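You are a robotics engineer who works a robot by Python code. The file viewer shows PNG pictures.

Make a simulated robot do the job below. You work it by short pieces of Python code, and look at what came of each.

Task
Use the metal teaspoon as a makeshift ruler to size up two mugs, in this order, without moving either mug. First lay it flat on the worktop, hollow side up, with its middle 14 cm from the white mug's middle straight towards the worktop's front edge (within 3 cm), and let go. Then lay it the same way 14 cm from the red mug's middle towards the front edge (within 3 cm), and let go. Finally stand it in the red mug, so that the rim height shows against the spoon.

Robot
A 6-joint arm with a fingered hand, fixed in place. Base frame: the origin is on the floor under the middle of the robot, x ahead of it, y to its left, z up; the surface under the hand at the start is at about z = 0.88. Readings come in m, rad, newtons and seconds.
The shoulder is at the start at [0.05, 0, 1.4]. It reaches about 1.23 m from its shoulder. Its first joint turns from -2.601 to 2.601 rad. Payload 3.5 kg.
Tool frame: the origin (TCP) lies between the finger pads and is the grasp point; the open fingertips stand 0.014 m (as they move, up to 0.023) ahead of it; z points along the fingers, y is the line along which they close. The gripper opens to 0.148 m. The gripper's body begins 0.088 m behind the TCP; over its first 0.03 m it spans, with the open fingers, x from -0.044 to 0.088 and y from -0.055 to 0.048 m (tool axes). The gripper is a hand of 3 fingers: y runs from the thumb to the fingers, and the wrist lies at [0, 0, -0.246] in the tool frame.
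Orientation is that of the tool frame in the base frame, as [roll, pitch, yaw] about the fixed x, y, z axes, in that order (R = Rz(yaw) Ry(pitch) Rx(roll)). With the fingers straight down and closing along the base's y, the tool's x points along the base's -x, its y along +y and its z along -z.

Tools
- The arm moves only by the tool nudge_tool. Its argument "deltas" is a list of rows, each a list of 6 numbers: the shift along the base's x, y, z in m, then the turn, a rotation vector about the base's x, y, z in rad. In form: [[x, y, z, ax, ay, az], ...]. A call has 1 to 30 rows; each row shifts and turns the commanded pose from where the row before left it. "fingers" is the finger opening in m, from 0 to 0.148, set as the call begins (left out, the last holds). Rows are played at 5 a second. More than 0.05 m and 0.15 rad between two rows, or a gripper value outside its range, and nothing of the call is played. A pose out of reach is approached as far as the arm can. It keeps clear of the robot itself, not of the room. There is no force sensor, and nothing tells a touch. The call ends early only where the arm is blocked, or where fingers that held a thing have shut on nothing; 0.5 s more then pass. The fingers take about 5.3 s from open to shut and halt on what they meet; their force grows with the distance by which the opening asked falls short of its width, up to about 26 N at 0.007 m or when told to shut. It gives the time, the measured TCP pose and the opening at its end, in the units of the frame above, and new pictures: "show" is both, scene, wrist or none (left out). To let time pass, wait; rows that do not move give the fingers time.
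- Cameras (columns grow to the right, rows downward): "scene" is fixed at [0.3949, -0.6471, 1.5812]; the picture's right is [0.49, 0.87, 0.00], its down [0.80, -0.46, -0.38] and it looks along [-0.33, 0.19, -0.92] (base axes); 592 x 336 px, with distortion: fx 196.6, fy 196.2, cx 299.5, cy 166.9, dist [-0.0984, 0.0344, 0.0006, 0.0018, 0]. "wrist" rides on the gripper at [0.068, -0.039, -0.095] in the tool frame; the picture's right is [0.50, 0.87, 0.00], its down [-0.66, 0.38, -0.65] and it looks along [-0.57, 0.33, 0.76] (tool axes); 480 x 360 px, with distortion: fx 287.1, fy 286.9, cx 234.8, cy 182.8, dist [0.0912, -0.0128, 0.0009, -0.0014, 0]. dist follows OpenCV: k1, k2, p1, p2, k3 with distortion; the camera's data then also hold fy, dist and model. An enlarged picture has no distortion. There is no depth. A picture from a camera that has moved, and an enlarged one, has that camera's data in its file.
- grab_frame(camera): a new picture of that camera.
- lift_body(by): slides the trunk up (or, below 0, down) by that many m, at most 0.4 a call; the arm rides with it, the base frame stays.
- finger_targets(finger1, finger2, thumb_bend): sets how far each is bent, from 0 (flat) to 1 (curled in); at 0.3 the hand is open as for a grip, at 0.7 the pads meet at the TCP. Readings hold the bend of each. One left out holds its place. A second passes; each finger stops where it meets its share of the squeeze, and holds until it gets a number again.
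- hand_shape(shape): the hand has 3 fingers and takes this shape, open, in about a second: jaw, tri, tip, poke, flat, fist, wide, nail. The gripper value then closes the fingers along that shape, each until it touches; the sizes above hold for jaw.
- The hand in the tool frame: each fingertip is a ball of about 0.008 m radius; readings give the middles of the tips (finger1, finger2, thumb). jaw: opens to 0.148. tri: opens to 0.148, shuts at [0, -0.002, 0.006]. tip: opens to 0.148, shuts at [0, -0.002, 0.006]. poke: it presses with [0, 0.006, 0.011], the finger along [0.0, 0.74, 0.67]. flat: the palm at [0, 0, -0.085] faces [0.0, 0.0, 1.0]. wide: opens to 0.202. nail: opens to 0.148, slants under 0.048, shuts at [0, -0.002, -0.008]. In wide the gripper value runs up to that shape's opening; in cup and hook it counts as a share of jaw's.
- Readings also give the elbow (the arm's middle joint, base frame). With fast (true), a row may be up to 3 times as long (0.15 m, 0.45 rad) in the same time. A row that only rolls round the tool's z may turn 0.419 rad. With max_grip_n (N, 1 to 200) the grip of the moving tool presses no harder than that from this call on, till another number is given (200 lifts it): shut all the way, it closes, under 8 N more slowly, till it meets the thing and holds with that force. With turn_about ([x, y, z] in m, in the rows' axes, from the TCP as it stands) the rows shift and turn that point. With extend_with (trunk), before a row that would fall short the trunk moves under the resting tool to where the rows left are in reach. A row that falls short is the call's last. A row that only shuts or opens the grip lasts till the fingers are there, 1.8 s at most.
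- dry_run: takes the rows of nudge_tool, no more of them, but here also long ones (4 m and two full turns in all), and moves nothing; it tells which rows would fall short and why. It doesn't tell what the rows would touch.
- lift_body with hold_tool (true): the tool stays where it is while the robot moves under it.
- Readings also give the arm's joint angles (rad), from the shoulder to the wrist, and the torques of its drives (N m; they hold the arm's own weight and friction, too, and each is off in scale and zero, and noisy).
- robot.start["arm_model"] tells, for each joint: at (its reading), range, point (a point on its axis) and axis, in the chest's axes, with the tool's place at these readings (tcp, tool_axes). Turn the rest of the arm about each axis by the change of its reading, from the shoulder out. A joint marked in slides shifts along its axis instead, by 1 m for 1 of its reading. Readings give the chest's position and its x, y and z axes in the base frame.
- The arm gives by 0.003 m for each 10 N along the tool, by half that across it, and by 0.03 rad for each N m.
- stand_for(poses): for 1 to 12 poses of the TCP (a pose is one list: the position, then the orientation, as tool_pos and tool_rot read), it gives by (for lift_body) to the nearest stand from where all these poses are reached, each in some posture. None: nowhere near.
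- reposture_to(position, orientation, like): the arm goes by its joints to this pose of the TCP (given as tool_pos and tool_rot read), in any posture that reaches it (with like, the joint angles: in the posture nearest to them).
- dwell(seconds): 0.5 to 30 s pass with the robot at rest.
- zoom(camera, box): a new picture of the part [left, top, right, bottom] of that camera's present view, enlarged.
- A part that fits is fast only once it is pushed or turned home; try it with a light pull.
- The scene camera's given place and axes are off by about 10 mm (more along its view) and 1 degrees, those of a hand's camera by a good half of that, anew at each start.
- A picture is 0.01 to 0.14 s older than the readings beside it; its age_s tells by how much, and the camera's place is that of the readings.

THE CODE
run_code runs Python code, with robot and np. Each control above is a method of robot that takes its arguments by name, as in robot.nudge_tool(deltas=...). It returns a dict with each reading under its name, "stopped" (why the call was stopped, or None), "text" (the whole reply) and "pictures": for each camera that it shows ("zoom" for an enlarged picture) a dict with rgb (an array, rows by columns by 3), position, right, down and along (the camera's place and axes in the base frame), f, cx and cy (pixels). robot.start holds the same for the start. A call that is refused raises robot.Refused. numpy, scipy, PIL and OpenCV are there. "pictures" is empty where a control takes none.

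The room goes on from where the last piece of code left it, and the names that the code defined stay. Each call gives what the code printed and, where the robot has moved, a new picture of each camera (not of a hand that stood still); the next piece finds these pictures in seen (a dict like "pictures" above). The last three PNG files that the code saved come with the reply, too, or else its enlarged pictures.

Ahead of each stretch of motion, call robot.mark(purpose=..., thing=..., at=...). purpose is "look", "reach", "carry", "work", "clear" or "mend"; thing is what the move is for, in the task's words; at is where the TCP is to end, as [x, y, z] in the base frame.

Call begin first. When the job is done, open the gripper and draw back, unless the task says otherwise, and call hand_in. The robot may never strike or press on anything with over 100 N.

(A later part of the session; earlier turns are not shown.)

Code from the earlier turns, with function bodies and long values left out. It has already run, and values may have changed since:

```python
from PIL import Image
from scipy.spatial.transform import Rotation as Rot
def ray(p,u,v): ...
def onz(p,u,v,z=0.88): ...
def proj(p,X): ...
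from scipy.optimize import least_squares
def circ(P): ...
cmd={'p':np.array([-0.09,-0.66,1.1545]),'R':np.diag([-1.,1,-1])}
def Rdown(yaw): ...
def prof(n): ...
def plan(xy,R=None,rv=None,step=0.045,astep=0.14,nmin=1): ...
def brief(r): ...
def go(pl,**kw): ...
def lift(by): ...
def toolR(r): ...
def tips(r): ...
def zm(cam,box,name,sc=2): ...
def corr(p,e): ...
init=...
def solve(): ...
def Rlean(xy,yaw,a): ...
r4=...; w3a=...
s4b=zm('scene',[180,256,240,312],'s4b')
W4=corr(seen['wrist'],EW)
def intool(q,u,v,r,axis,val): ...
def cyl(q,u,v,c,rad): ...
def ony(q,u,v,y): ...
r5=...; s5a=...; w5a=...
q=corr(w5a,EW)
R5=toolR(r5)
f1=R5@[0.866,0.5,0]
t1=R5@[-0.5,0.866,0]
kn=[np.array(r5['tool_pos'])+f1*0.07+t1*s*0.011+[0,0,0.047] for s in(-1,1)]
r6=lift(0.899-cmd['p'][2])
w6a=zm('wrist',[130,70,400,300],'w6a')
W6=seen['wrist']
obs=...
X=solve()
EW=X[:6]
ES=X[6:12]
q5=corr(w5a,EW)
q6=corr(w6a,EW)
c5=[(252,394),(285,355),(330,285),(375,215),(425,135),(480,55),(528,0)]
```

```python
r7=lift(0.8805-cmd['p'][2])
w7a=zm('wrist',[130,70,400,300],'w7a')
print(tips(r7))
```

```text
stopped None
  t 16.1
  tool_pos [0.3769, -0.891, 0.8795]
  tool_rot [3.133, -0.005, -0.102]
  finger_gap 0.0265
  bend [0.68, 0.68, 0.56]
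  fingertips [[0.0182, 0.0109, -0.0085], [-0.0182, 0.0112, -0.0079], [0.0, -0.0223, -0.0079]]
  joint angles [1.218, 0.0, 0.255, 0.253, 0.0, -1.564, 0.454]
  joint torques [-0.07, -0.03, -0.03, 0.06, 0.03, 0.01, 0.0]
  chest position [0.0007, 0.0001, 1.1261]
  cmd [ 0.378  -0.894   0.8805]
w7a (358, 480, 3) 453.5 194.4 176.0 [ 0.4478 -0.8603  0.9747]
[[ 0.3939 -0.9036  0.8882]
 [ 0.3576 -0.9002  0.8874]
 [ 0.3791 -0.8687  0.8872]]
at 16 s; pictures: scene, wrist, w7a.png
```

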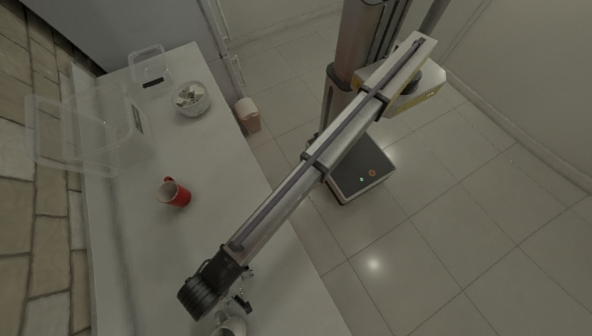

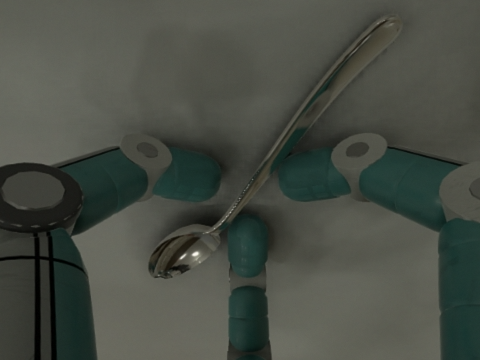

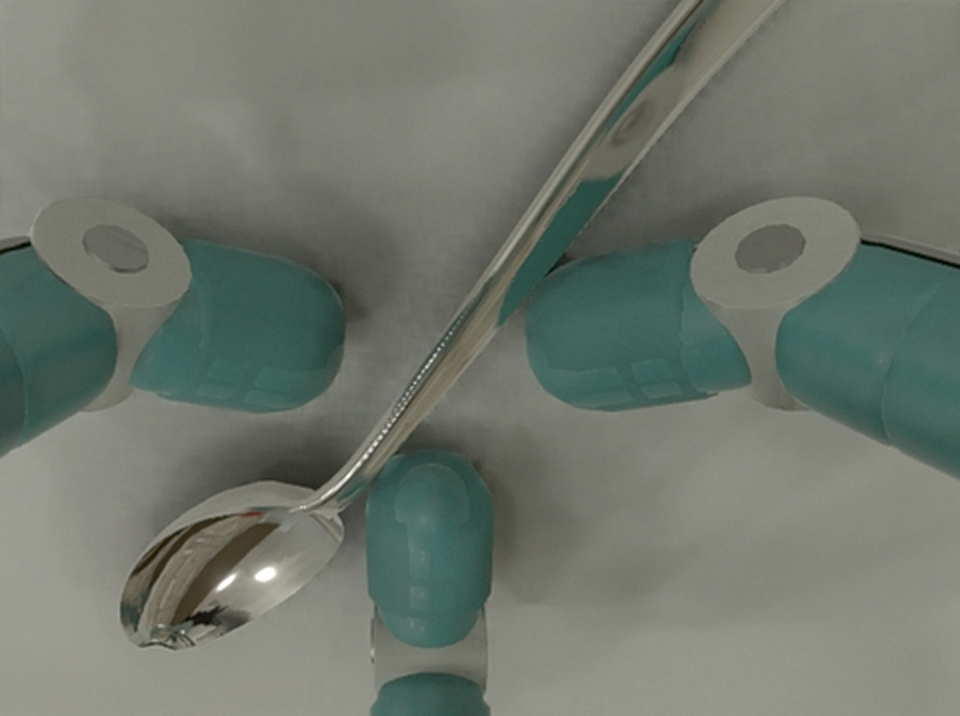

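```python
W7=seen['wrist']
w7b=zm('wrist',[320,0,440,90],'w7b')
obs=[o for o in obs if not(isinstance(o[4],str) and o[4]=='endB')]
obs+=[('w',w7a,318/2,505/2,'neckB',0.0006),('w',w7a,148/2,640/2,'tipB',0.001),('w',W6,372,5,'endB',0.0005),('w',W7,397,17,'endB',0.0005),('s',s4b,955/2,536/2,'endB',0.001)]
X=solve();EW=X[:6];ES=X[6:12]
q7=corr(w7a,EW);q6=corr(w6a,EW);q5=corr(w5a,EW)
c6=[(325,412),(370,365),(420,298),(480,215),(535,145),(590,70),(640,0)]
c7=[(318,505),(370,455),(440,368),(510,280),(580,185),(660,80),(730,0)]
for z in (0.880,0.886,0.892):
    print(z)
    for q,c in ((q5,c5),(q6,c6),(q7,c7)):
        C=np.array([onz(q,u/2,v/2,z) for u,v in c]);print(np.interp([.365,.38,.395,.41,.425],C[:,0],C[:,1]))
for w in (w5a,w6a,w7a): print(w['position'],w['along'],w['right'])
```

```text
w7b (358, 480, 3) 1177.0 -331.9 723.2 [ 0.4478 -0.8603  0.9747]
cost 23.195649506614384 
w [-0.0066 -0.0033  0.0028  0.0082  0.0029  0.0066] 
s [-0.0022 -0.002  -0.0147  0.0024 -0.0144  0.0051] 
red [ 0.0174 -0.9706  0.9731  0.04  ] [0.0033 0.0021 0.003  0.0004]
neck [ 0.3216 -0.9758  0.8899] [0.0017 0.0015 0.003 ]
tip [ 0.2746 -0.9771  0.885 ] [0.0021 0.0018 0.0039]
sl1 [-0.0179 -0.9639  0.9586] [0.0042 0.0024 0.0038]
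sl2 [-0.018  -0.9777  0.9585] [0.0042 0.0025 0.0038]
btn [0.2016 0.0428 0.2594] [0.0055 0.0129 0.0196]
led [ 0.2035 -0.0499  0.2515] [0.0054 0.0114 0.0197]
neckB [ 0.3562 -0.8847  0.8905] [0.0015 0.0009 0.0018]
tipB [ 0.3117 -0.8726  0.8889] [0.0017 0.001  0.0018]
endB [ 0.4475 -0.8995  0.8855] [0.0012 0.0031 0.0065]
0.88
[-0.8905 -0.8921 -0.8937 -0.8951 -0.897 ]
[-0.8904 -0.8919 -0.8935 -0.8952 -0.8965]
[-0.8928 -0.8943 -0.8956 -0.8965 -0.8979]
0.886
[-0.8887 -0.8904 -0.8919 -0.8934 -0.8952]
[-0.8878 -0.8894 -0.8908 -0.8927 -0.894 ]
[-0.8897 -0.8912 -0.8926 -0.8935 -0.8948]
0.892
[-0.8865 -0.8886 -0.8902 -0.8917 -0.8934]
[-0.8848 -0.8869 -0.8883 -0.8901 -0.8915]
[-0.8861 -0.8881 -0.8895 -0.8906 -0.8917]
[ 0.4488 -0.8599  1.0404] [-0.5956 -0.2721 -0.7559] [ 0.408  -0.913   0.0072]
[ 0.4485 -0.8591  0.9922] [-0.5943 -0.2726 -0.7567] [ 0.4096 -0.9123  0.0069]
[ 0.4478 -0.8603  0.9747] [-0.5941 -0.2736 -0.7564] [ 0.4106 -0.9117  0.0072]
at 16 s; pictures: w7b.png
```

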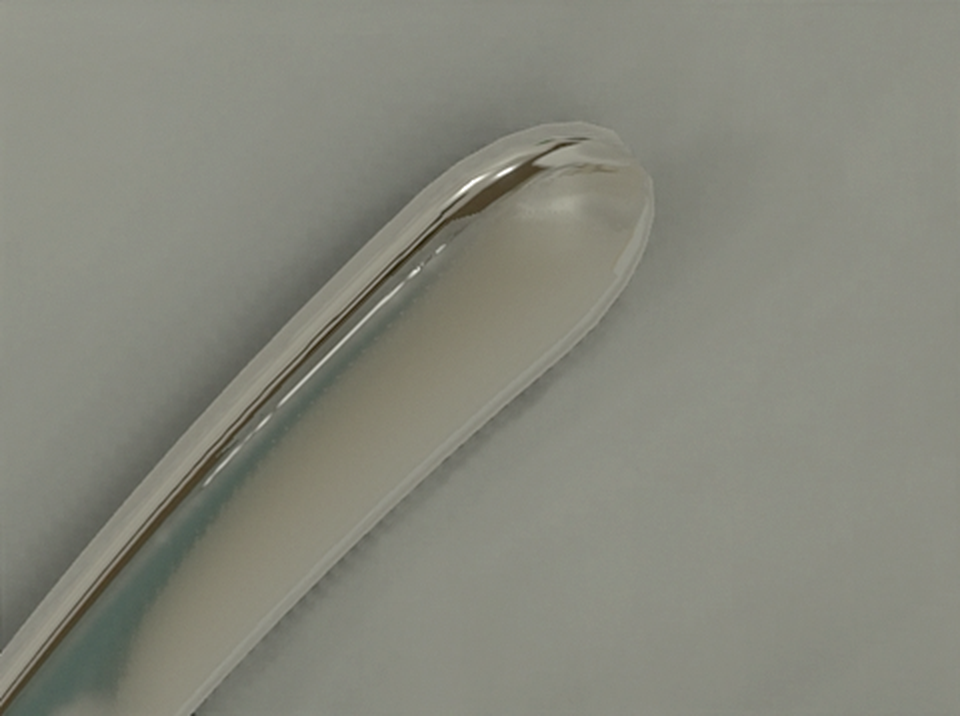

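```python
r8=robot.nudge_tool(deltas=[[0]*6],fingers=0.0,max_grip_n=5);brief(r8)
w8a=zm('wrist',[130,70,400,300],'w8a')
```

```text
stopped None
  t 18.0
  tool_pos [0.3769, -0.891, 0.8795]
  tool_rot [3.133, -0.005, -0.102]
  finger_gap 0.0047
  bend [0.75, 0.75, 0.61]
  fingertips [[0.0067, 0.0019, -0.0086], [-0.0061, 0.0015, -0.0095], [0.0004, -0.0108, -0.0101]]
  joint angles [1.218, 0.0, 0.255, 0.253, 0.0, -1.564, 0.454]
  joint torques [-0.14, -0.02, 0.22, 0.3, 0.02, 0.0, 0.0]
  chest position [0.0007, 0.0001, 1.1261]
  cmd [ 0.378  -0.894   0.8805]
w8a (358, 480, 3) 453.5 194.4 176.0 [ 0.4478 -0.8603  0.9747]
at 18 s; pictures: scene, wrist, w8a.png
```

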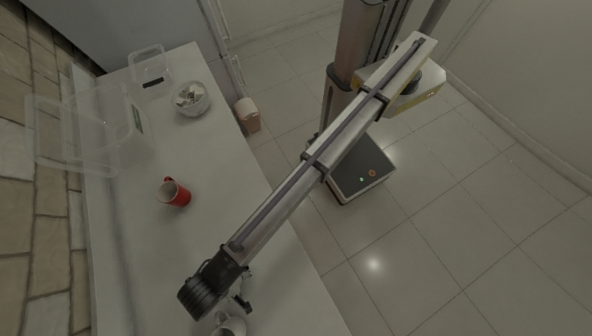

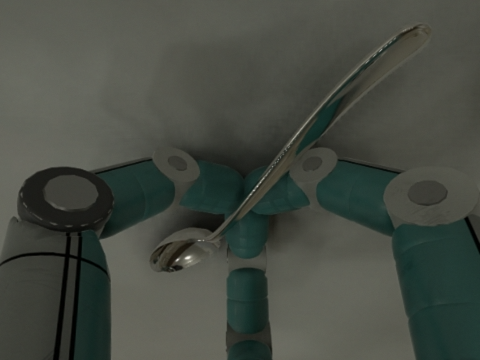

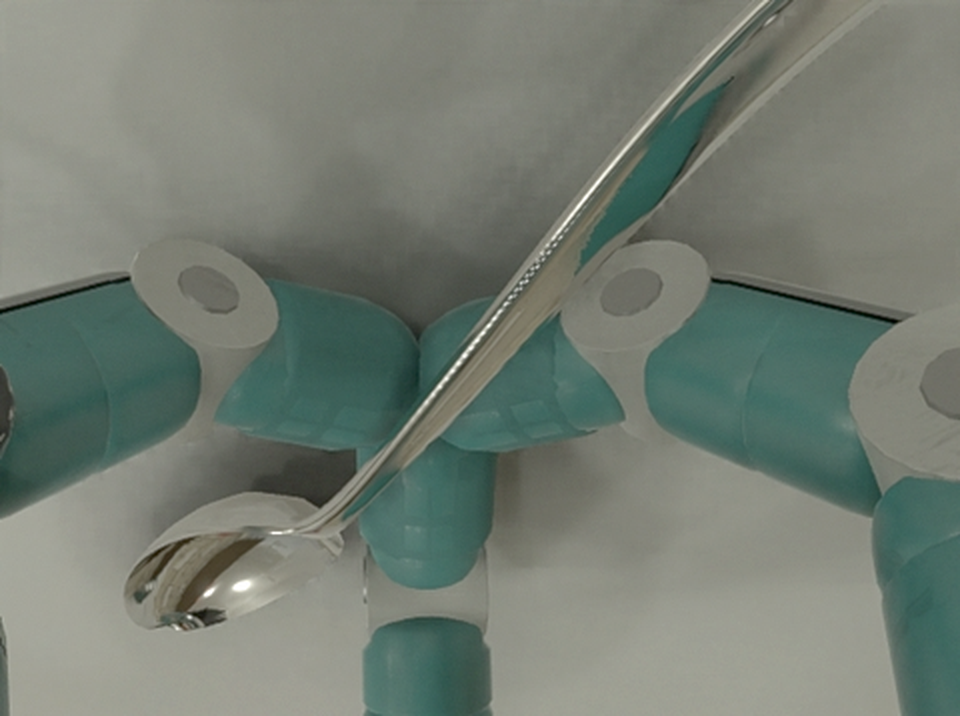

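```python
W8=seen['wrist']
# same xy/orientation for pictures 5,6,7 (pure trunk moves)
def fixpose(w,z):
    q=dict(w);q['position']=np.array([0.4484,-0.8598,z])
    for k in('right','down','along'):q[k]=w6a[k]
    return corr(q,EW)
def tri(rs):
    A=np.zeros((3,3));b=np.zeros(3)
    for o,d in rs: M=np.eye(3)-np.outer(d,d);A+=M;b+=M@o
    P=np.linalg.solve(A,b);return P,[np.linalg.norm(np.cross(P-o,d)).round(4) for o,d in rs]
q5=fixpose(w5a,1.0402);q6=fixpose(w6a,0.9928);q7=fixpose(w7a,0.9746);Q7=fixpose(W7,0.9746);Q6=fixpose(W6,0.9928)
print('neck',tri([ray(q5,126,197),ray(q6,162.5,206),ray(q7,159,252.5)]),tri([ray(q6,162.5,206),ray(q7,159,252.5)]))
print('end',tri([ray(Q6,372,5),ray(Q7,397,17)]))
for zn,ze in((0.8905,0.882),(0.888,0.880),(0.893,0.884)):
    N=onz(q7,159,252.5,zn);E_=onz(Q7,397,17,ze);a=(E_-N);a[2]=0;a/=np.linalg.norm(a);n=np.array([-a[1],a[0],0])
    def onpl(q,u,v):
        o,d=ray(q,u,v);P=o+d*((N-o)@n)/(d@n);return [round((P-N)@a,4),round(P[2],4)]
    print(zn,ze,np.arctan2(a[1],a[0]),N,np.array([onpl(q7,u/2,v/2) for u,v in [(160,642)]+c7]+[onpl(Q7,360,52),onpl(Q7,380,33)]).T)
q8=corr(w8a,EW)
print('now',[intool(q8,u/2,v/2,r8,1,-0.0045) for u,v in [(315,530),(375,475),(450,385),(520,305),(600,215)]])
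w8b=zm('wrist',[190,150,310,240],'w8b')
```

```text
neck (array([ 0.3566, -0.8846,  0.8907]), [np.float64(0.0004), np.float64(0.0001), np.float64(0.0003)]) (array([ 0.3551, -0.8849,  0.8894]), [np.float64(0.0001), np.float64(0.0001)])
end (array([ 0.4477, -0.9025,  0.8795]), [np.float64(0.0001), np.float64(0.0001)])
0.8905 0.882 -0.18146514104869402 [ 0.3563 -0.8843  0.8905] [[-0.0519  0.      0.0126  0.0278  0.0414  0.054   0.067   0.0767  0.0822
   0.0883]
 [ 0.8841  0.8905  0.8912  0.8888  0.8865  0.8834  0.8806  0.8801  0.8798
   0.881 ]]
0.888 0.88 -0.17724961655491767 [ 0.3535 -0.8853  0.888 ] [[-0.0542 -0.      0.0131  0.0288  0.0428  0.0558  0.0692  0.0791  0.0848
   0.0911]
 [ 0.881   0.888   0.8888  0.8865  0.8842  0.8811  0.8784  0.878   0.8777
   0.879 ]]
0.893 0.884 -0.18594495416051532 [ 0.3591 -0.8834  0.893 ] [[-0.0496 -0.      0.0122  0.0268  0.0399  0.0521  0.0648  0.0742  0.0796
   0.0856]
 [ 0.8872  0.893   0.8936  0.8912  0.8888  0.8857  0.8829  0.8823  0.882
   0.8831]]
now [array([-0.0203, -0.0045, -0.0167]), array([-0.0045, -0.0045, -0.0196]), array([ 0.0118, -0.0045, -0.0195]), array([ 0.0246, -0.0045, -0.02  ]), array([ 0.037 , -0.0045, -0.0207])]
w8b (358, 480, 3) 1146.8 179.7 130.8 [ 0.4478 -0.8603  0.9747]
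at 18 s; pictures: w8b.png
```

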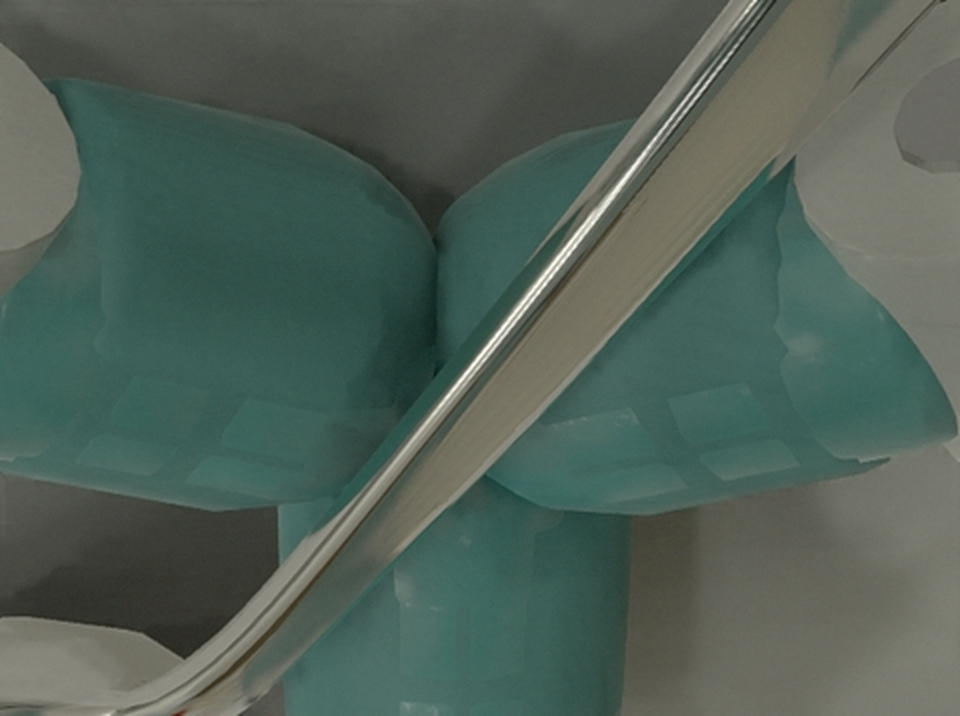

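```python
N=onz(q7,159,252.5,0.890);E_=onz(Q7,397,17,0.8805);Tp=onz(q7,165/2,645/2,0.887)
B1=onz(q7,275/2,481/2,0.888);B2=onz(q7,290/2,585/2,0.888)
P7=np.array([N,E_,Tp]);print(P7)
q8=fixpose(w8a,0.9746);Q8=fixpose(W8,0.9746)
rs=[ray(q8,315/2,528/2),ray(Q8,428,29),ray(q8,172/2,627/2)]
def f(x):
    P=Rot.from_rotvec(x[3:]).apply(P7-N)+N+x[:3]
    return np.concatenate([np.cross(p-o,d) for p,(o,d) in zip(P,rs)]+[[x[3]*0.003]])
s=least_squares(f,[0,0,0.005,0,-0.2,0]);print(s.x,s.fun,Rot.from_rotvec(s.x[3:]).apply(P7-N)+N+s.x[:3]-P7)
w8c=zm('wrist',[130,200,250,290],'w8c')
```

```text
[[ 0.3558 -0.8845  0.89  ]
 [ 0.4478 -0.9019  0.8805]
 [ 0.3094 -0.8752  0.887 ]]
[-0.0002  0.0002  0.0038  0.0076 -0.1519  0.0153] [-0.  0.  0.  0. -0.  0.  0. -0. -0.  0.] [[-0.0002  0.0002  0.0038]
 [ 0.0005  0.0016  0.0178]
 [ 0.0007 -0.0005 -0.0031]]
w8c (358, 480, 3) 1157.0 417.5 -68.5 [ 0.4478 -0.8603  0.9747]
at 18 s; pictures: w8c.png
```

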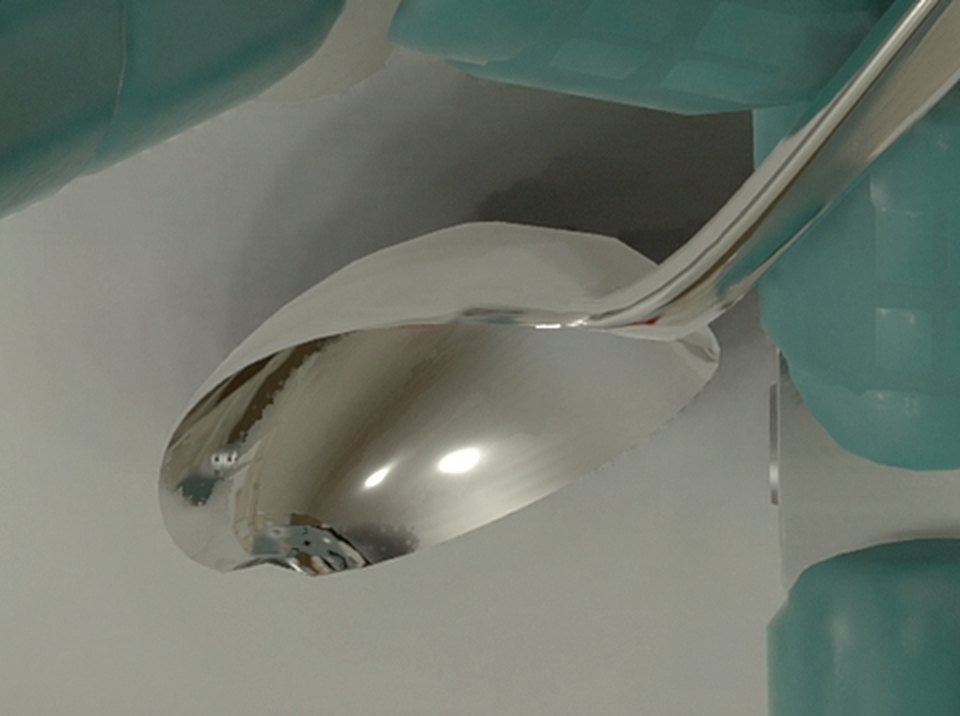

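```python
robot.mark(purpose='mend',thing='metal teaspoon',at=[0.378,-0.894,1.0])
r9=robot.nudge_tool(deltas=[[0]*6],fingers=0.028);brief(r9)
w9a=zm('wrist',[130,70,400,300],'w9a')
W9=robot.grab_frame(camera='wrist')['pictures']['wrist']
```

```text
stopped None
  t 19.0
  tool_pos [0.3768, -0.891, 0.8796]
  tool_rot [3.133, -0.005, -0.102]
  finger_gap 0.0263
  bend [0.68, 0.68, 0.56]
  fingertips [[0.019, 0.011, -0.0083], [-0.0192, 0.0115, -0.0079], [-0.0001, -0.022, -0.0077]]
  joint angles [1.218, 0.0, 0.255, 0.253, 0.0, -1.564, 0.454]
  joint torques [-0.18, -0.02, 0.15, -0.24, 0.03, 0.0, 0.0]
  chest position [0.0007, 0.0001, 1.1261]
  cmd [ 0.378  -0.894   0.8805]
w9a (358, 480, 3) 453.5 194.4 176.0 [ 0.4478 -0.8602  0.9747]
at 19 s; pictures: scene, wrist, w9a.png
```

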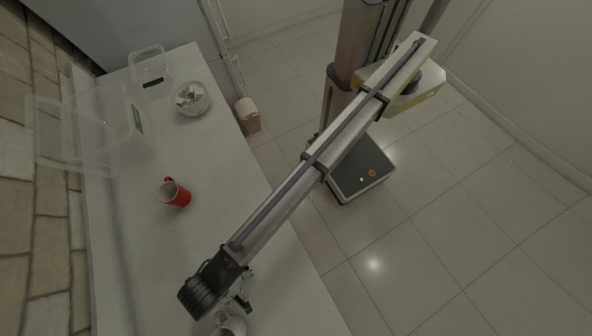

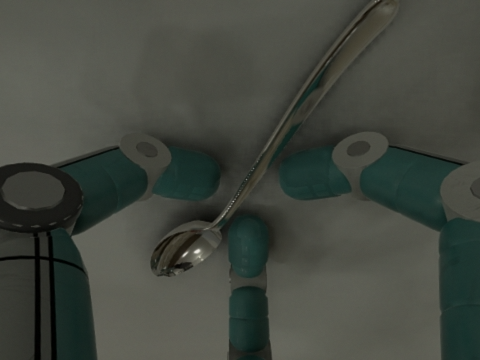

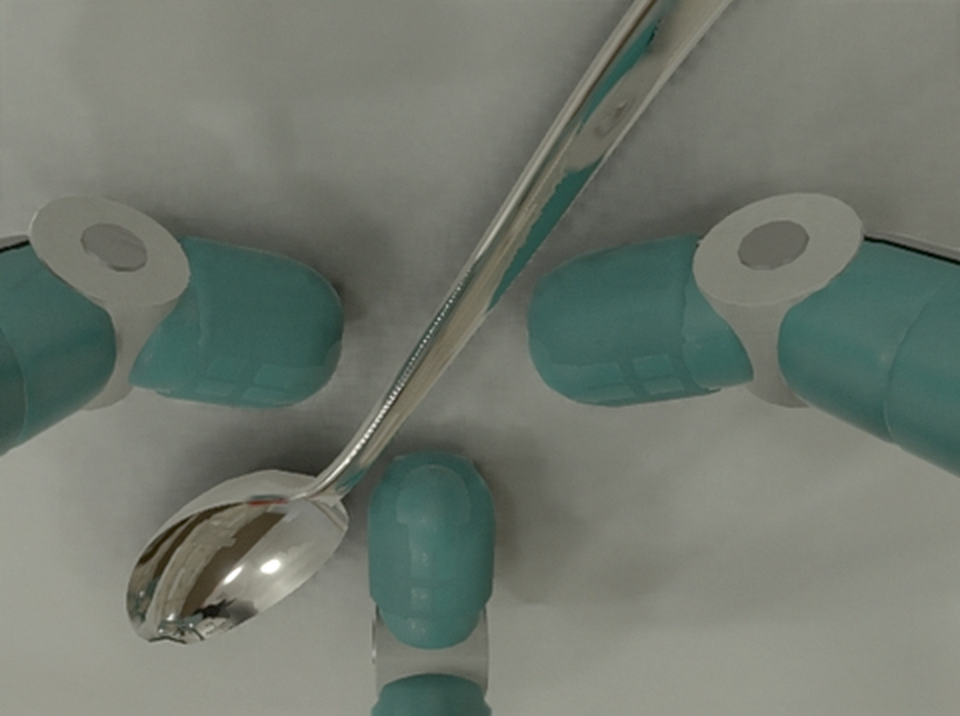

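```python
q9=fixpose(w9a,0.9746);Q9=fixpose(W9,0.9746)
N=onz(q9,318/2,492/2,0.890);E_=onz(Q9,386,3,0.8805)
a=(E_-N)[:2];a/=np.linalg.norm(a);yaw=np.arctan2(a[1],a[0]);print(N,E_,yaw)
g=N[:2]+0.028*a+0.004*Rdown(yaw)[:2,1]+np.array([0.0005,-0.001]);print(g)
lift(1.0-cmd['p'][2])
brief(robot.hand_shape(shape='tip'))
pl=plan(g,R=Rdown(yaw),nmin=3)
pl=(pl[0]+[[0]*6]*17,pl[1],pl[2])
r10=go(pl,fingers=0.028,max_grip_n=10)
```

```text
[ 0.3582 -0.8836  0.89  ] [ 0.4491 -0.8969  0.8805] -0.14553707644040983
[ 0.3859 -0.8926]
  stopped None
  t 20.7
  tool_pos [0.377, -0.8936, 1.0021]
  tool_rot [3.133, -0.005, -0.102]
  finger_gap 0.0269
  bend [0.68, 0.68, 0.56]
  fingertips [[0.019, 0.011, -0.0083], [-0.0192, 0.0115, -0.0079], [-0.0001, -0.022, -0.0077]]
  joint angles [1.218, 0.0, 0.255, 0.253, 0.0, -1.564, 0.454]
  joint torques [-0.05, -0.02, 0.45, 0.04, 0.03, -0.04, 0.0]
  chest position [-0.0002, -0.0007, 1.2467]
  cmd [ 0.378 -0.894  1.   ]
  stopped None
  t 21.6
  tool_pos [0.3774, -0.8928, 0.9997]
  tool_rot [3.133, -0.005, -0.102]
  finger_gap 0.145
  bend [0.31, 0.3, 0.31]
  fingertips [[0.0706, 0.0398, 0.0068], [-0.0697, 0.0409, 0.0072], [0.0, -0.0811, 0.0064]]
  joint angles [1.218, 0.0, 0.255, 0.253, 0.0, -1.564, 0.454]
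  joint torques [-0.04, -0.03, 0.31, 0.01, 0.03, -0.02, 0.0]
  chest position [0.001, -0.0007, 1.2456]
  cmd [ 0.378 -0.894  1.   ]
  stopped None
  t 25.6
  tool_pos [0.3846, -0.8909, 1.0002]
  tool_rot [3.135, -0.003, -0.144]
  finger_gap 0.0285
  bend [0.62, 0.63, 0.62]
  fingertips [[0.0189, 0.0105, 0.0058], [-0.0187, 0.0112, 0.0056], [-0.0009, -0.0217, 0.006]]
  joint angles [1.211, 0.0, 0.257, 0.253, 0.0, -1.564, 0.504]
  joint torques [-0.05, -0.02, 0.05, 0.1, 0.01, -0.01, 0.0]
  chest position [0.001, -0.0007, 1.2458]
  cmd [ 0.3859 -0.8926  1.    ]
at 26 s; pictures: scene, wrist
```

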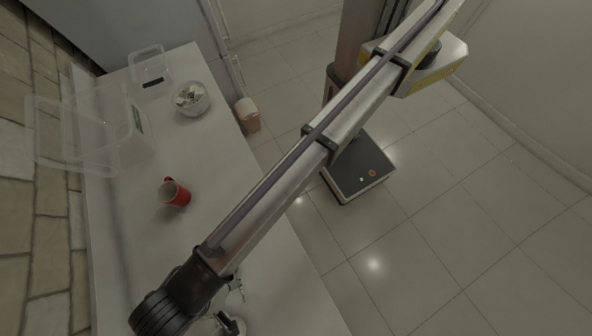

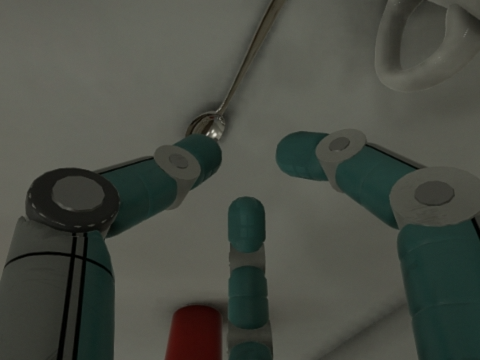

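```python
W10=corr(seen['wrist'],EW)
def infing(q,u,v,r,ang,off):
    o,d=ray(q,u,v);R=toolR(r);o=R.T@(o-np.array(r['tool_pos']));d=R.T@d
    e=np.array([np.cos(ang),np.sin(ang),0]);n=np.array([-e[1],e[0],0]);n*=np.sign(n@o)
    P=o+d*(off-o@n)/(d@n);return np.array([P@e,P[2]])
print('thumb',[infing(W10,u,v,r10,-np.pi/2,0.01) for u,v in [(76,193),(178,161)]])
print('f1',[infing(W10,u,v,r10,np.pi/6,0.01) for u,v in [(435,193),(340,144)]])
print('f1 nail',[infing(W4,u,v,r4,np.pi/6,0.01) for u,v in [(490,190),(357,149)]])
R5=toolR(r10);f1=R5@[0.866,0.5,0];t1=R5@[-0.5,0.866,0]
print([np.array(r10['tool_pos'])+f1*0.062+t1*s*0.011 for s in(-1,1)])
w10a=zm('wrist',[130,70,400,300],'w10a')
```

```text
thumb [array([ 0.0531, -0.0409]), array([ 0.0332, -0.0154])]
f1 [array([ 0.0506, -0.0403]), array([ 0.0381, -0.0101])]
f1 nail [array([ 0.0556, -0.0453]), array([ 0.0392, -0.0179])]
[array([ 0.4401, -0.9206,  1.0005]), array([ 0.4265, -0.9379,  1.0006])]
w10a (358, 480, 3) 453.5 194.4 176.0 [ 0.4573 -0.8617  1.0936]
at 26 s; pictures: w10a.png
```

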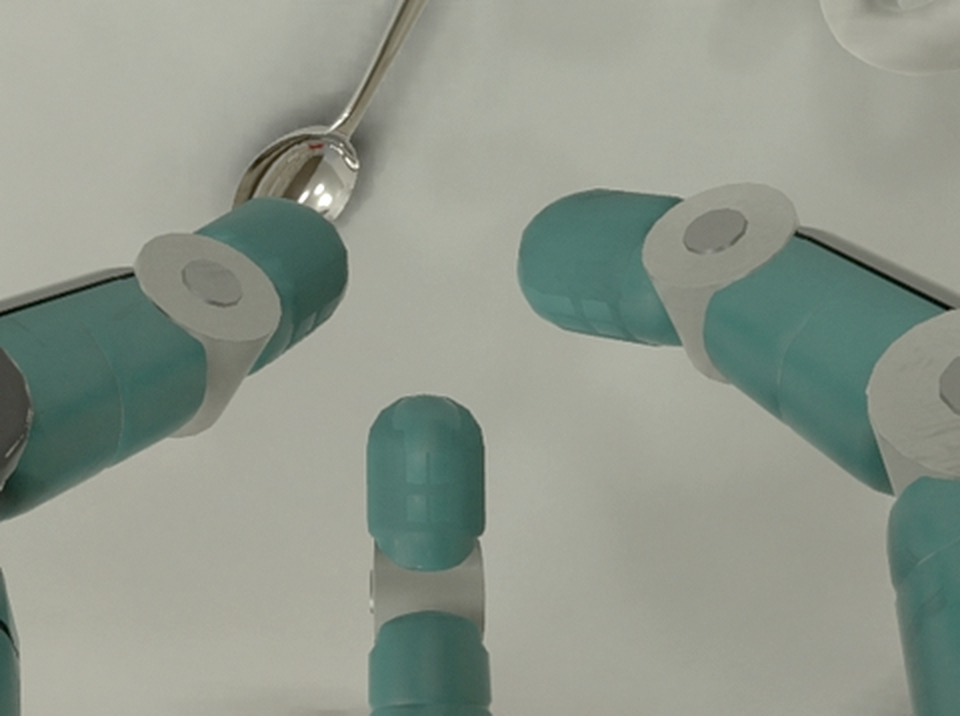

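```python
robot.mark(purpose='reach',thing='metal teaspoon',at=[*g,0.8975])
r11=lift(0.8975-cmd['p'][2])
w11a=zm('wrist',[130,70,400,300],'w11a')
print(tips(r11))
```

```text
stopped None
  t 27.4
  tool_pos [0.3846, -0.8899, 0.8969]
  tool_rot [3.135, -0.003, -0.144]
  finger_gap 0.0285
  bend [0.62, 0.63, 0.62]
  fingertips [[0.0189, 0.0105, 0.0058], [-0.0187, 0.0112, 0.0056], [-0.0009, -0.0217, 0.006]]
  joint angles [1.21, 0.0, 0.257, 0.253, 0.0, -1.564, 0.504]
  joint torques [0.16, -0.03, 0.09, 0.03, -0.04, -0.01, -0.04]
  chest position [-0.0001, -0.0009, 1.1427]
  cmd [ 0.3859 -0.8926  0.8975]
w11a (358, 480, 3) 453.5 194.4 176.0 [ 0.4579 -0.8617  0.9922]
[[ 0.4018 -0.903   0.8912]
 [ 0.3645 -0.8983  0.8913]
 [ 0.3868 -0.8683  0.8908]]
at 27 s; pictures: scene, wrist, w11a.png
```

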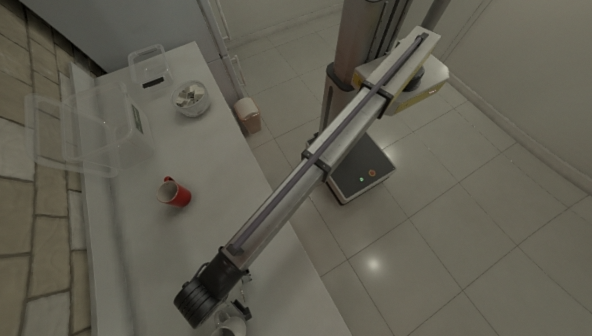

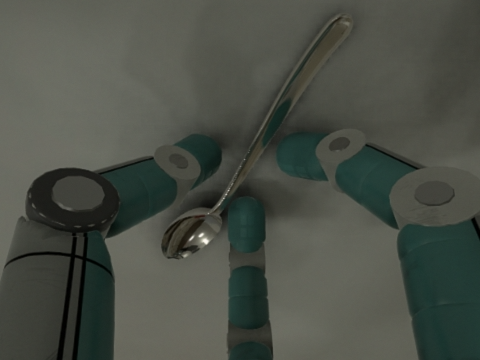

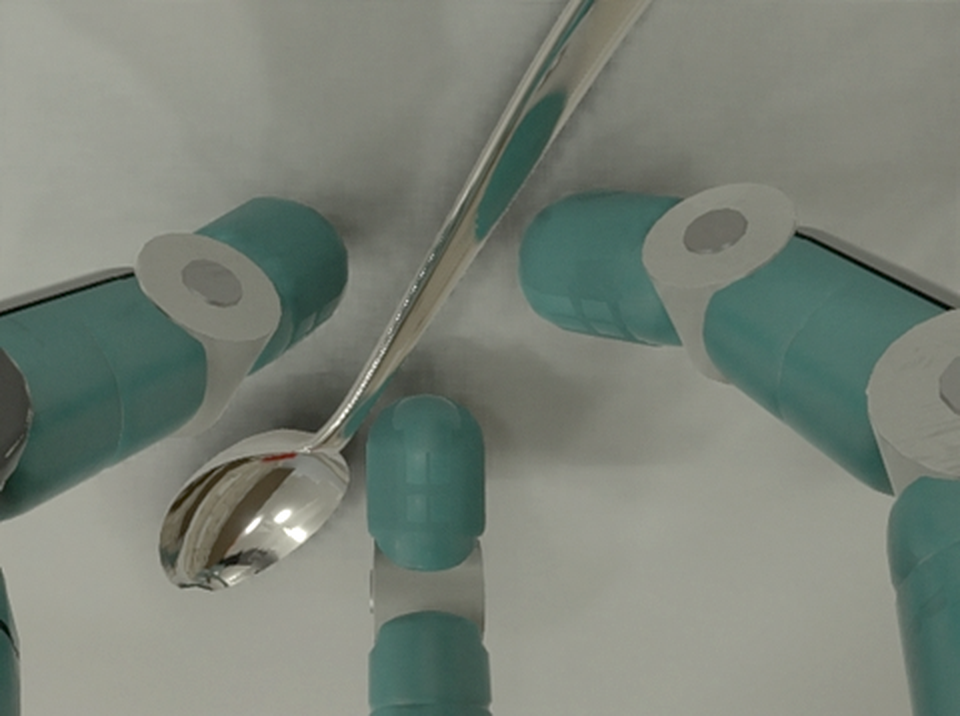

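```python
W11=seen['wrist']
print(tri([ray(corr(w10a,EW),341/2,131/2),ray(corr(w11a,EW),326/2,446/2)]))
r12=robot.nudge_tool(deltas=[[0]*6],fingers=0.0,max_grip_n=5);brief(r12)
w12a=zm('wrist',[130,70,400,300],'w12a')
```

```text
(array([ 0.3602, -0.884 ,  0.8926]), [np.float64(0.0003), np.float64(0.0003)])
  stopped None
  t 28.9
  tool_pos [0.3843, -0.8899, 0.8969]
  tool_rot [3.135, -0.003, -0.144]
  finger_gap 0.0071
  bend [0.71, 0.7, 0.67]
  fingertips [[0.0047, 0.0036, 0.005], [-0.0077, 0.0046, 0.0052], [-0.0005, -0.0129, 0.0061]]
  joint angles [1.211, 0.0, 0.257, 0.253, 0.0, -1.564, 0.504]
  joint torques [0.02, -0.04, -0.24, -0.24, 0.04, -0.05, -0.01]
  chest position [-0.0001, -0.0008, 1.1426]
  cmd [ 0.3859 -0.8926  0.8975]
w12a (358, 480, 3) 453.5 194.4 176.0 [ 0.4577 -0.8617  0.9922]
at 29 s; pictures: scene, wrist, w12a.png
```

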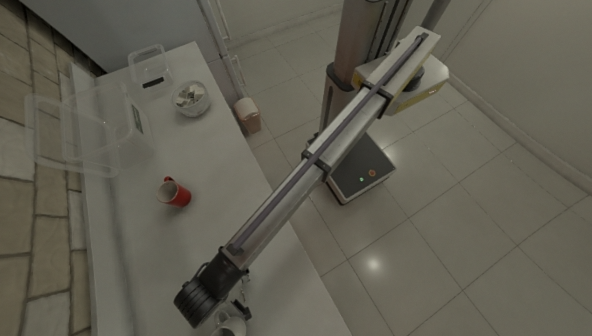

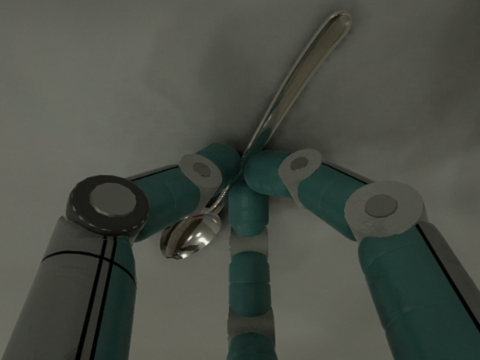

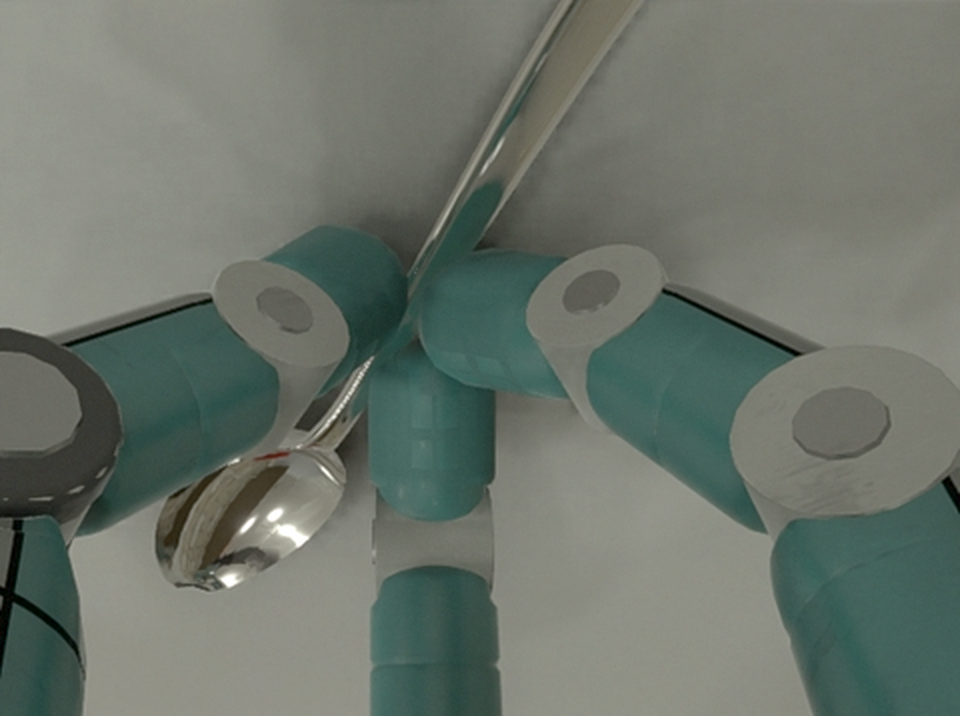

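```python
robot.mark(purpose='carry',thing='metal teaspoon',at=[0.509,-0.826,0.8975])
r13=lift(0.02)
w13a=zm('wrist',[130,70,400,300],'w13a')
```

```text
stopped None
  t 29.9
  tool_pos [0.385, -0.891, 0.917]
  tool_rot [3.135, -0.003, -0.144]
  finger_gap 0.0067
  bend [0.71, 0.7, 0.67]
  fingertips [[0.0059, 0.0034, 0.0048], [-0.0074, 0.0035, 0.0049], [0.0001, -0.01, 0.0046]]
  joint angles [1.211, 0.0, 0.257, 0.253, 0.0, -1.564, 0.504]
  joint torques [0.04, -0.02, 0.06, 0.02, 0.03, 0.0, 0.0]
  chest position [-0.0001, 0.0004, 1.164]
  cmd [ 0.3859 -0.8926  0.9175]
w13a (358, 480, 3) 453.5 194.4 176.0 [ 0.4584 -0.8623  1.0126]
at 30 s; pictures: scene, wrist, w13a.png
```

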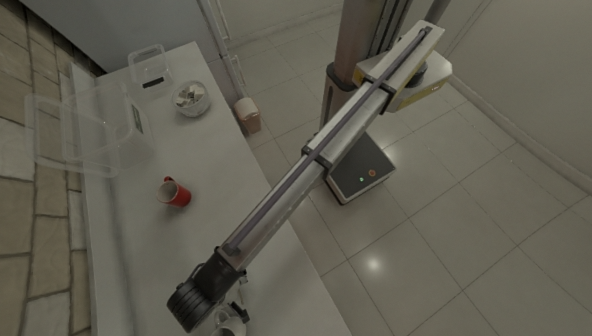

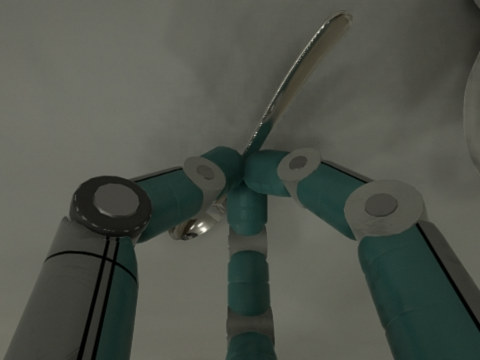

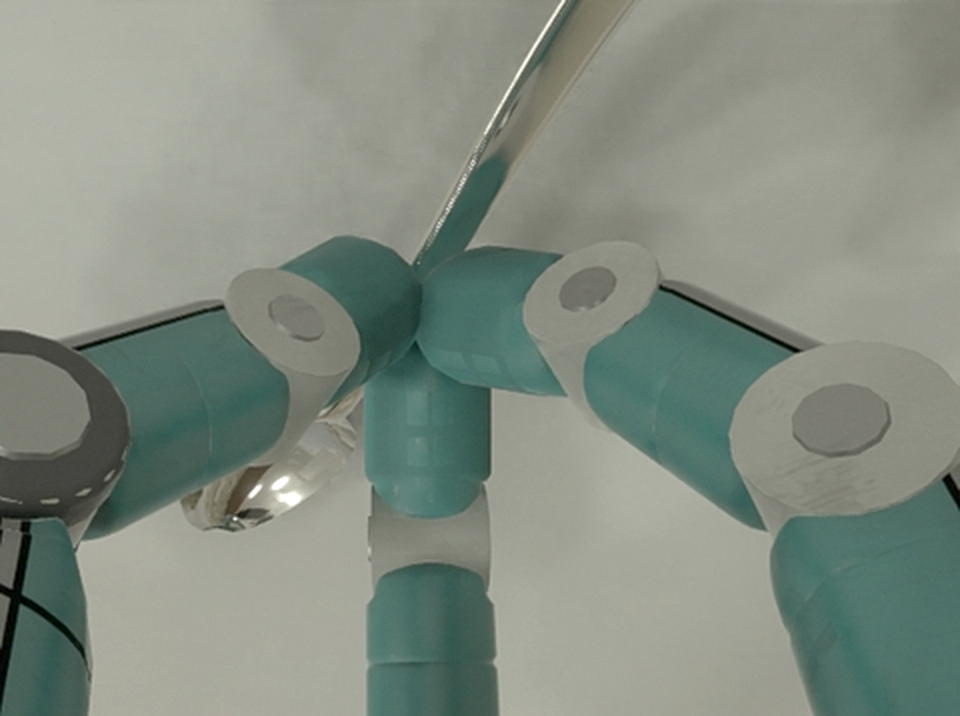

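```python
w13b=zm('wrist',[200,110,310,192],'w13b')
w13c=zm('wrist',[150,0,400,260],'w13c')
s13=zm('scene',[215,255,275,315],'s13')
```

```text
w13b (358, 480, 3) 1257.8 152.1 317.6 [ 0.4584 -0.8623  1.0126]
w13c (358, 480, 3) 405.4 185.6 250.1 [ 0.4584 -0.8623  1.0126]
s13 (335, 592, 3) 971.8 580.8 -445.4 [ 0.3949 -0.6471  1.5812]
at 30 s; pictures: w13b.png, w13c.png, s13.png
```

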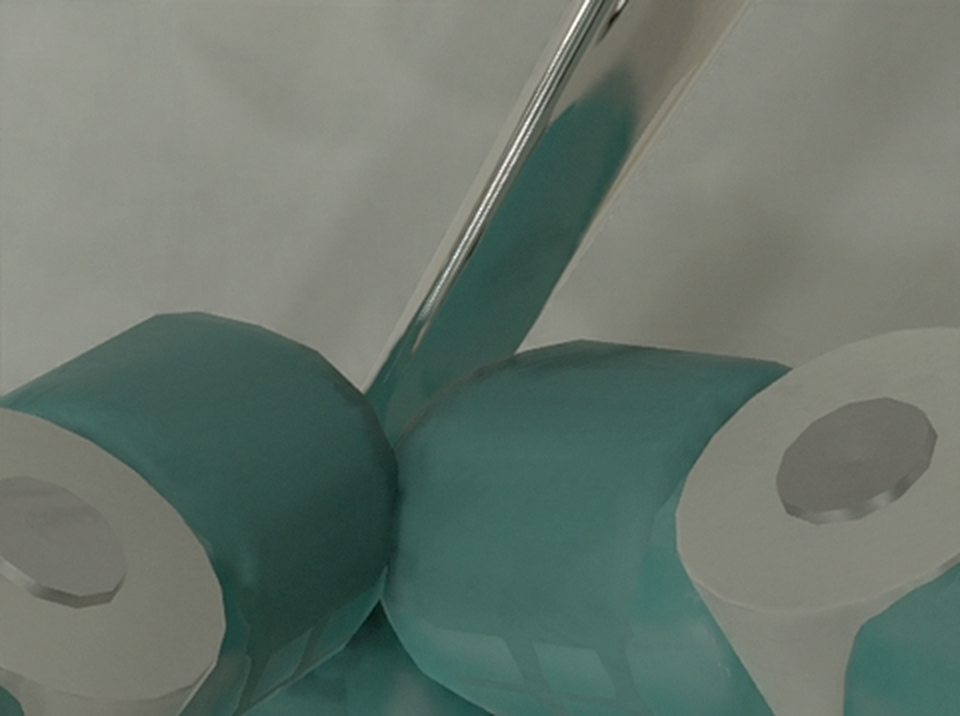

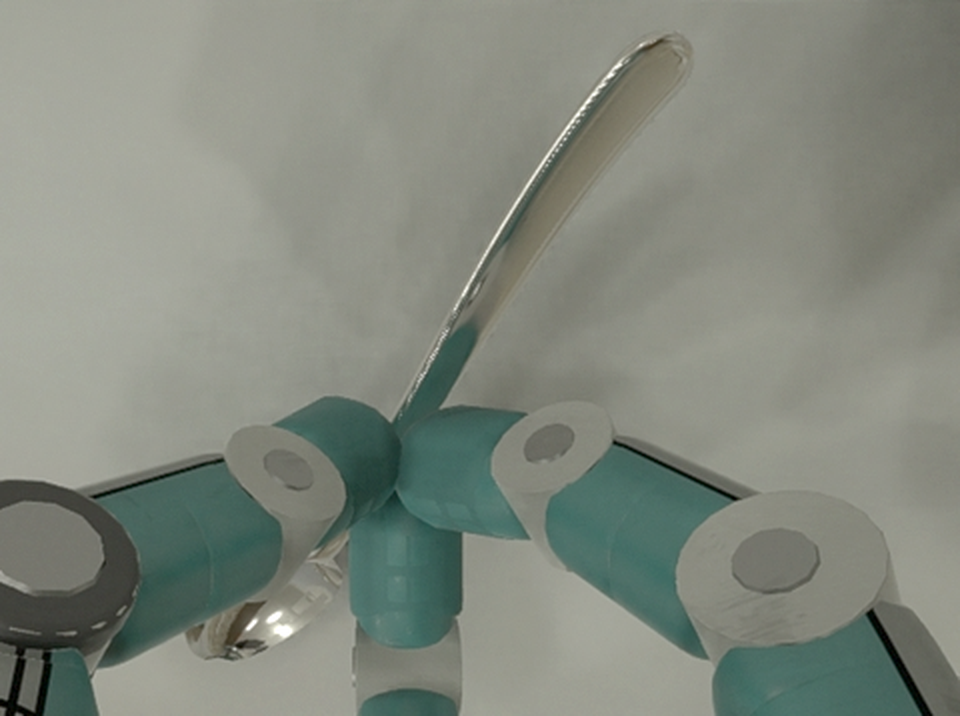

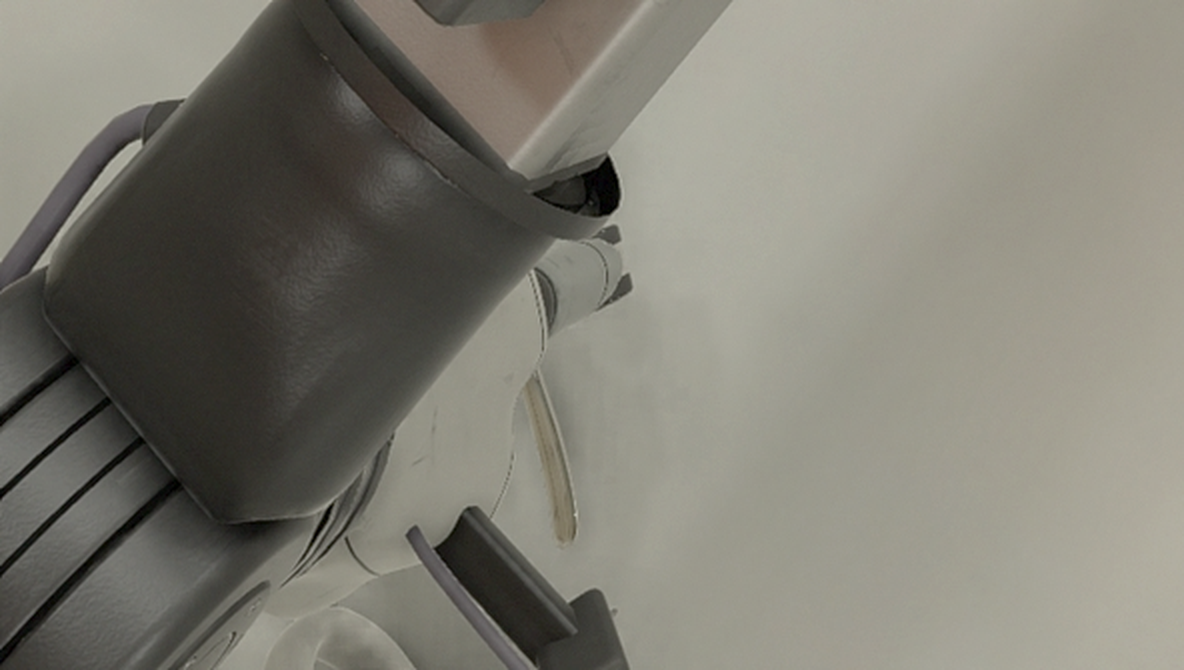

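```python
W13=seen['wrist'] if 'wrist' in seen else robot.grab_frame(camera='wrist')['pictures']['wrist']
q11=corr(w11a,EW);Q11=corr(W11,EW)
N=onz(q11,326/2,446/2,0.8905);E_=onz(Q11,347,16,0.8805);Tp=onz(q11,197/2,589/2,0.887);Bs=onz(q11,349/2,478/2,0.888)
P11=np.array([E_,Tp,Bs,N]);print(P11)
q13=corr(w13a,EW)
rs=[(0,ray(corr(w13c,EW),682/2,35/2),1),(1,ray(q13,222/2,530/2),1),(2,ray(q13,356/2,435/2),0.5),(0,ray(corr(s13,ES),566/2,547/2),0.5)]
def f(x):
    P=Rot.from_rotvec(x[3:]).apply(P11-N)+N+x[:3]
    return np.concatenate([w*np.cross(P[i]-o,d) for i,(o,d),w in rs]+[[x[3]*0.003]])
s=least_squares(f,[0,0,0.005,0,-0.1,0]);print(s.x,s.fun,Rot.from_rotvec(s.x[3:]).apply(P11-N)+N+s.x[:3]-P11)
a=np.hstack([W11['rgb'][0:280,140:380],W13['rgb'][0:280,140:380]])
Image.fromarray(np.clip(255*(a/255.)**0.7*1.2,0,255).astype('uint8')).resize((1440,840),Image.LANCZOS).save('cmp.png')
```

```text
[[ 0.4502 -0.8982  0.8805]
 [ 0.3097 -0.876   0.887 ]
 [ 0.3499 -0.8917  0.888 ]
 [ 0.3582 -0.885   0.8905]]
[ 0.0009 -0.0016  0.0142  0.0698 -0.1619  0.0449] [-0.0001  0.0001 -0.     -0.0001  0.0001  0.0001  0.0002 -0.0002 -0.0002
  0.0001 -0.0001  0.0001  0.0002] [[ 0.0019  0.0028  0.0284]
 [ 0.0017 -0.0033  0.0069]
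 [ 0.0018 -0.0017  0.0124]
 [ 0.0009 -0.0016  0.0142]]
at 30 s; pictures: cmp.png
```

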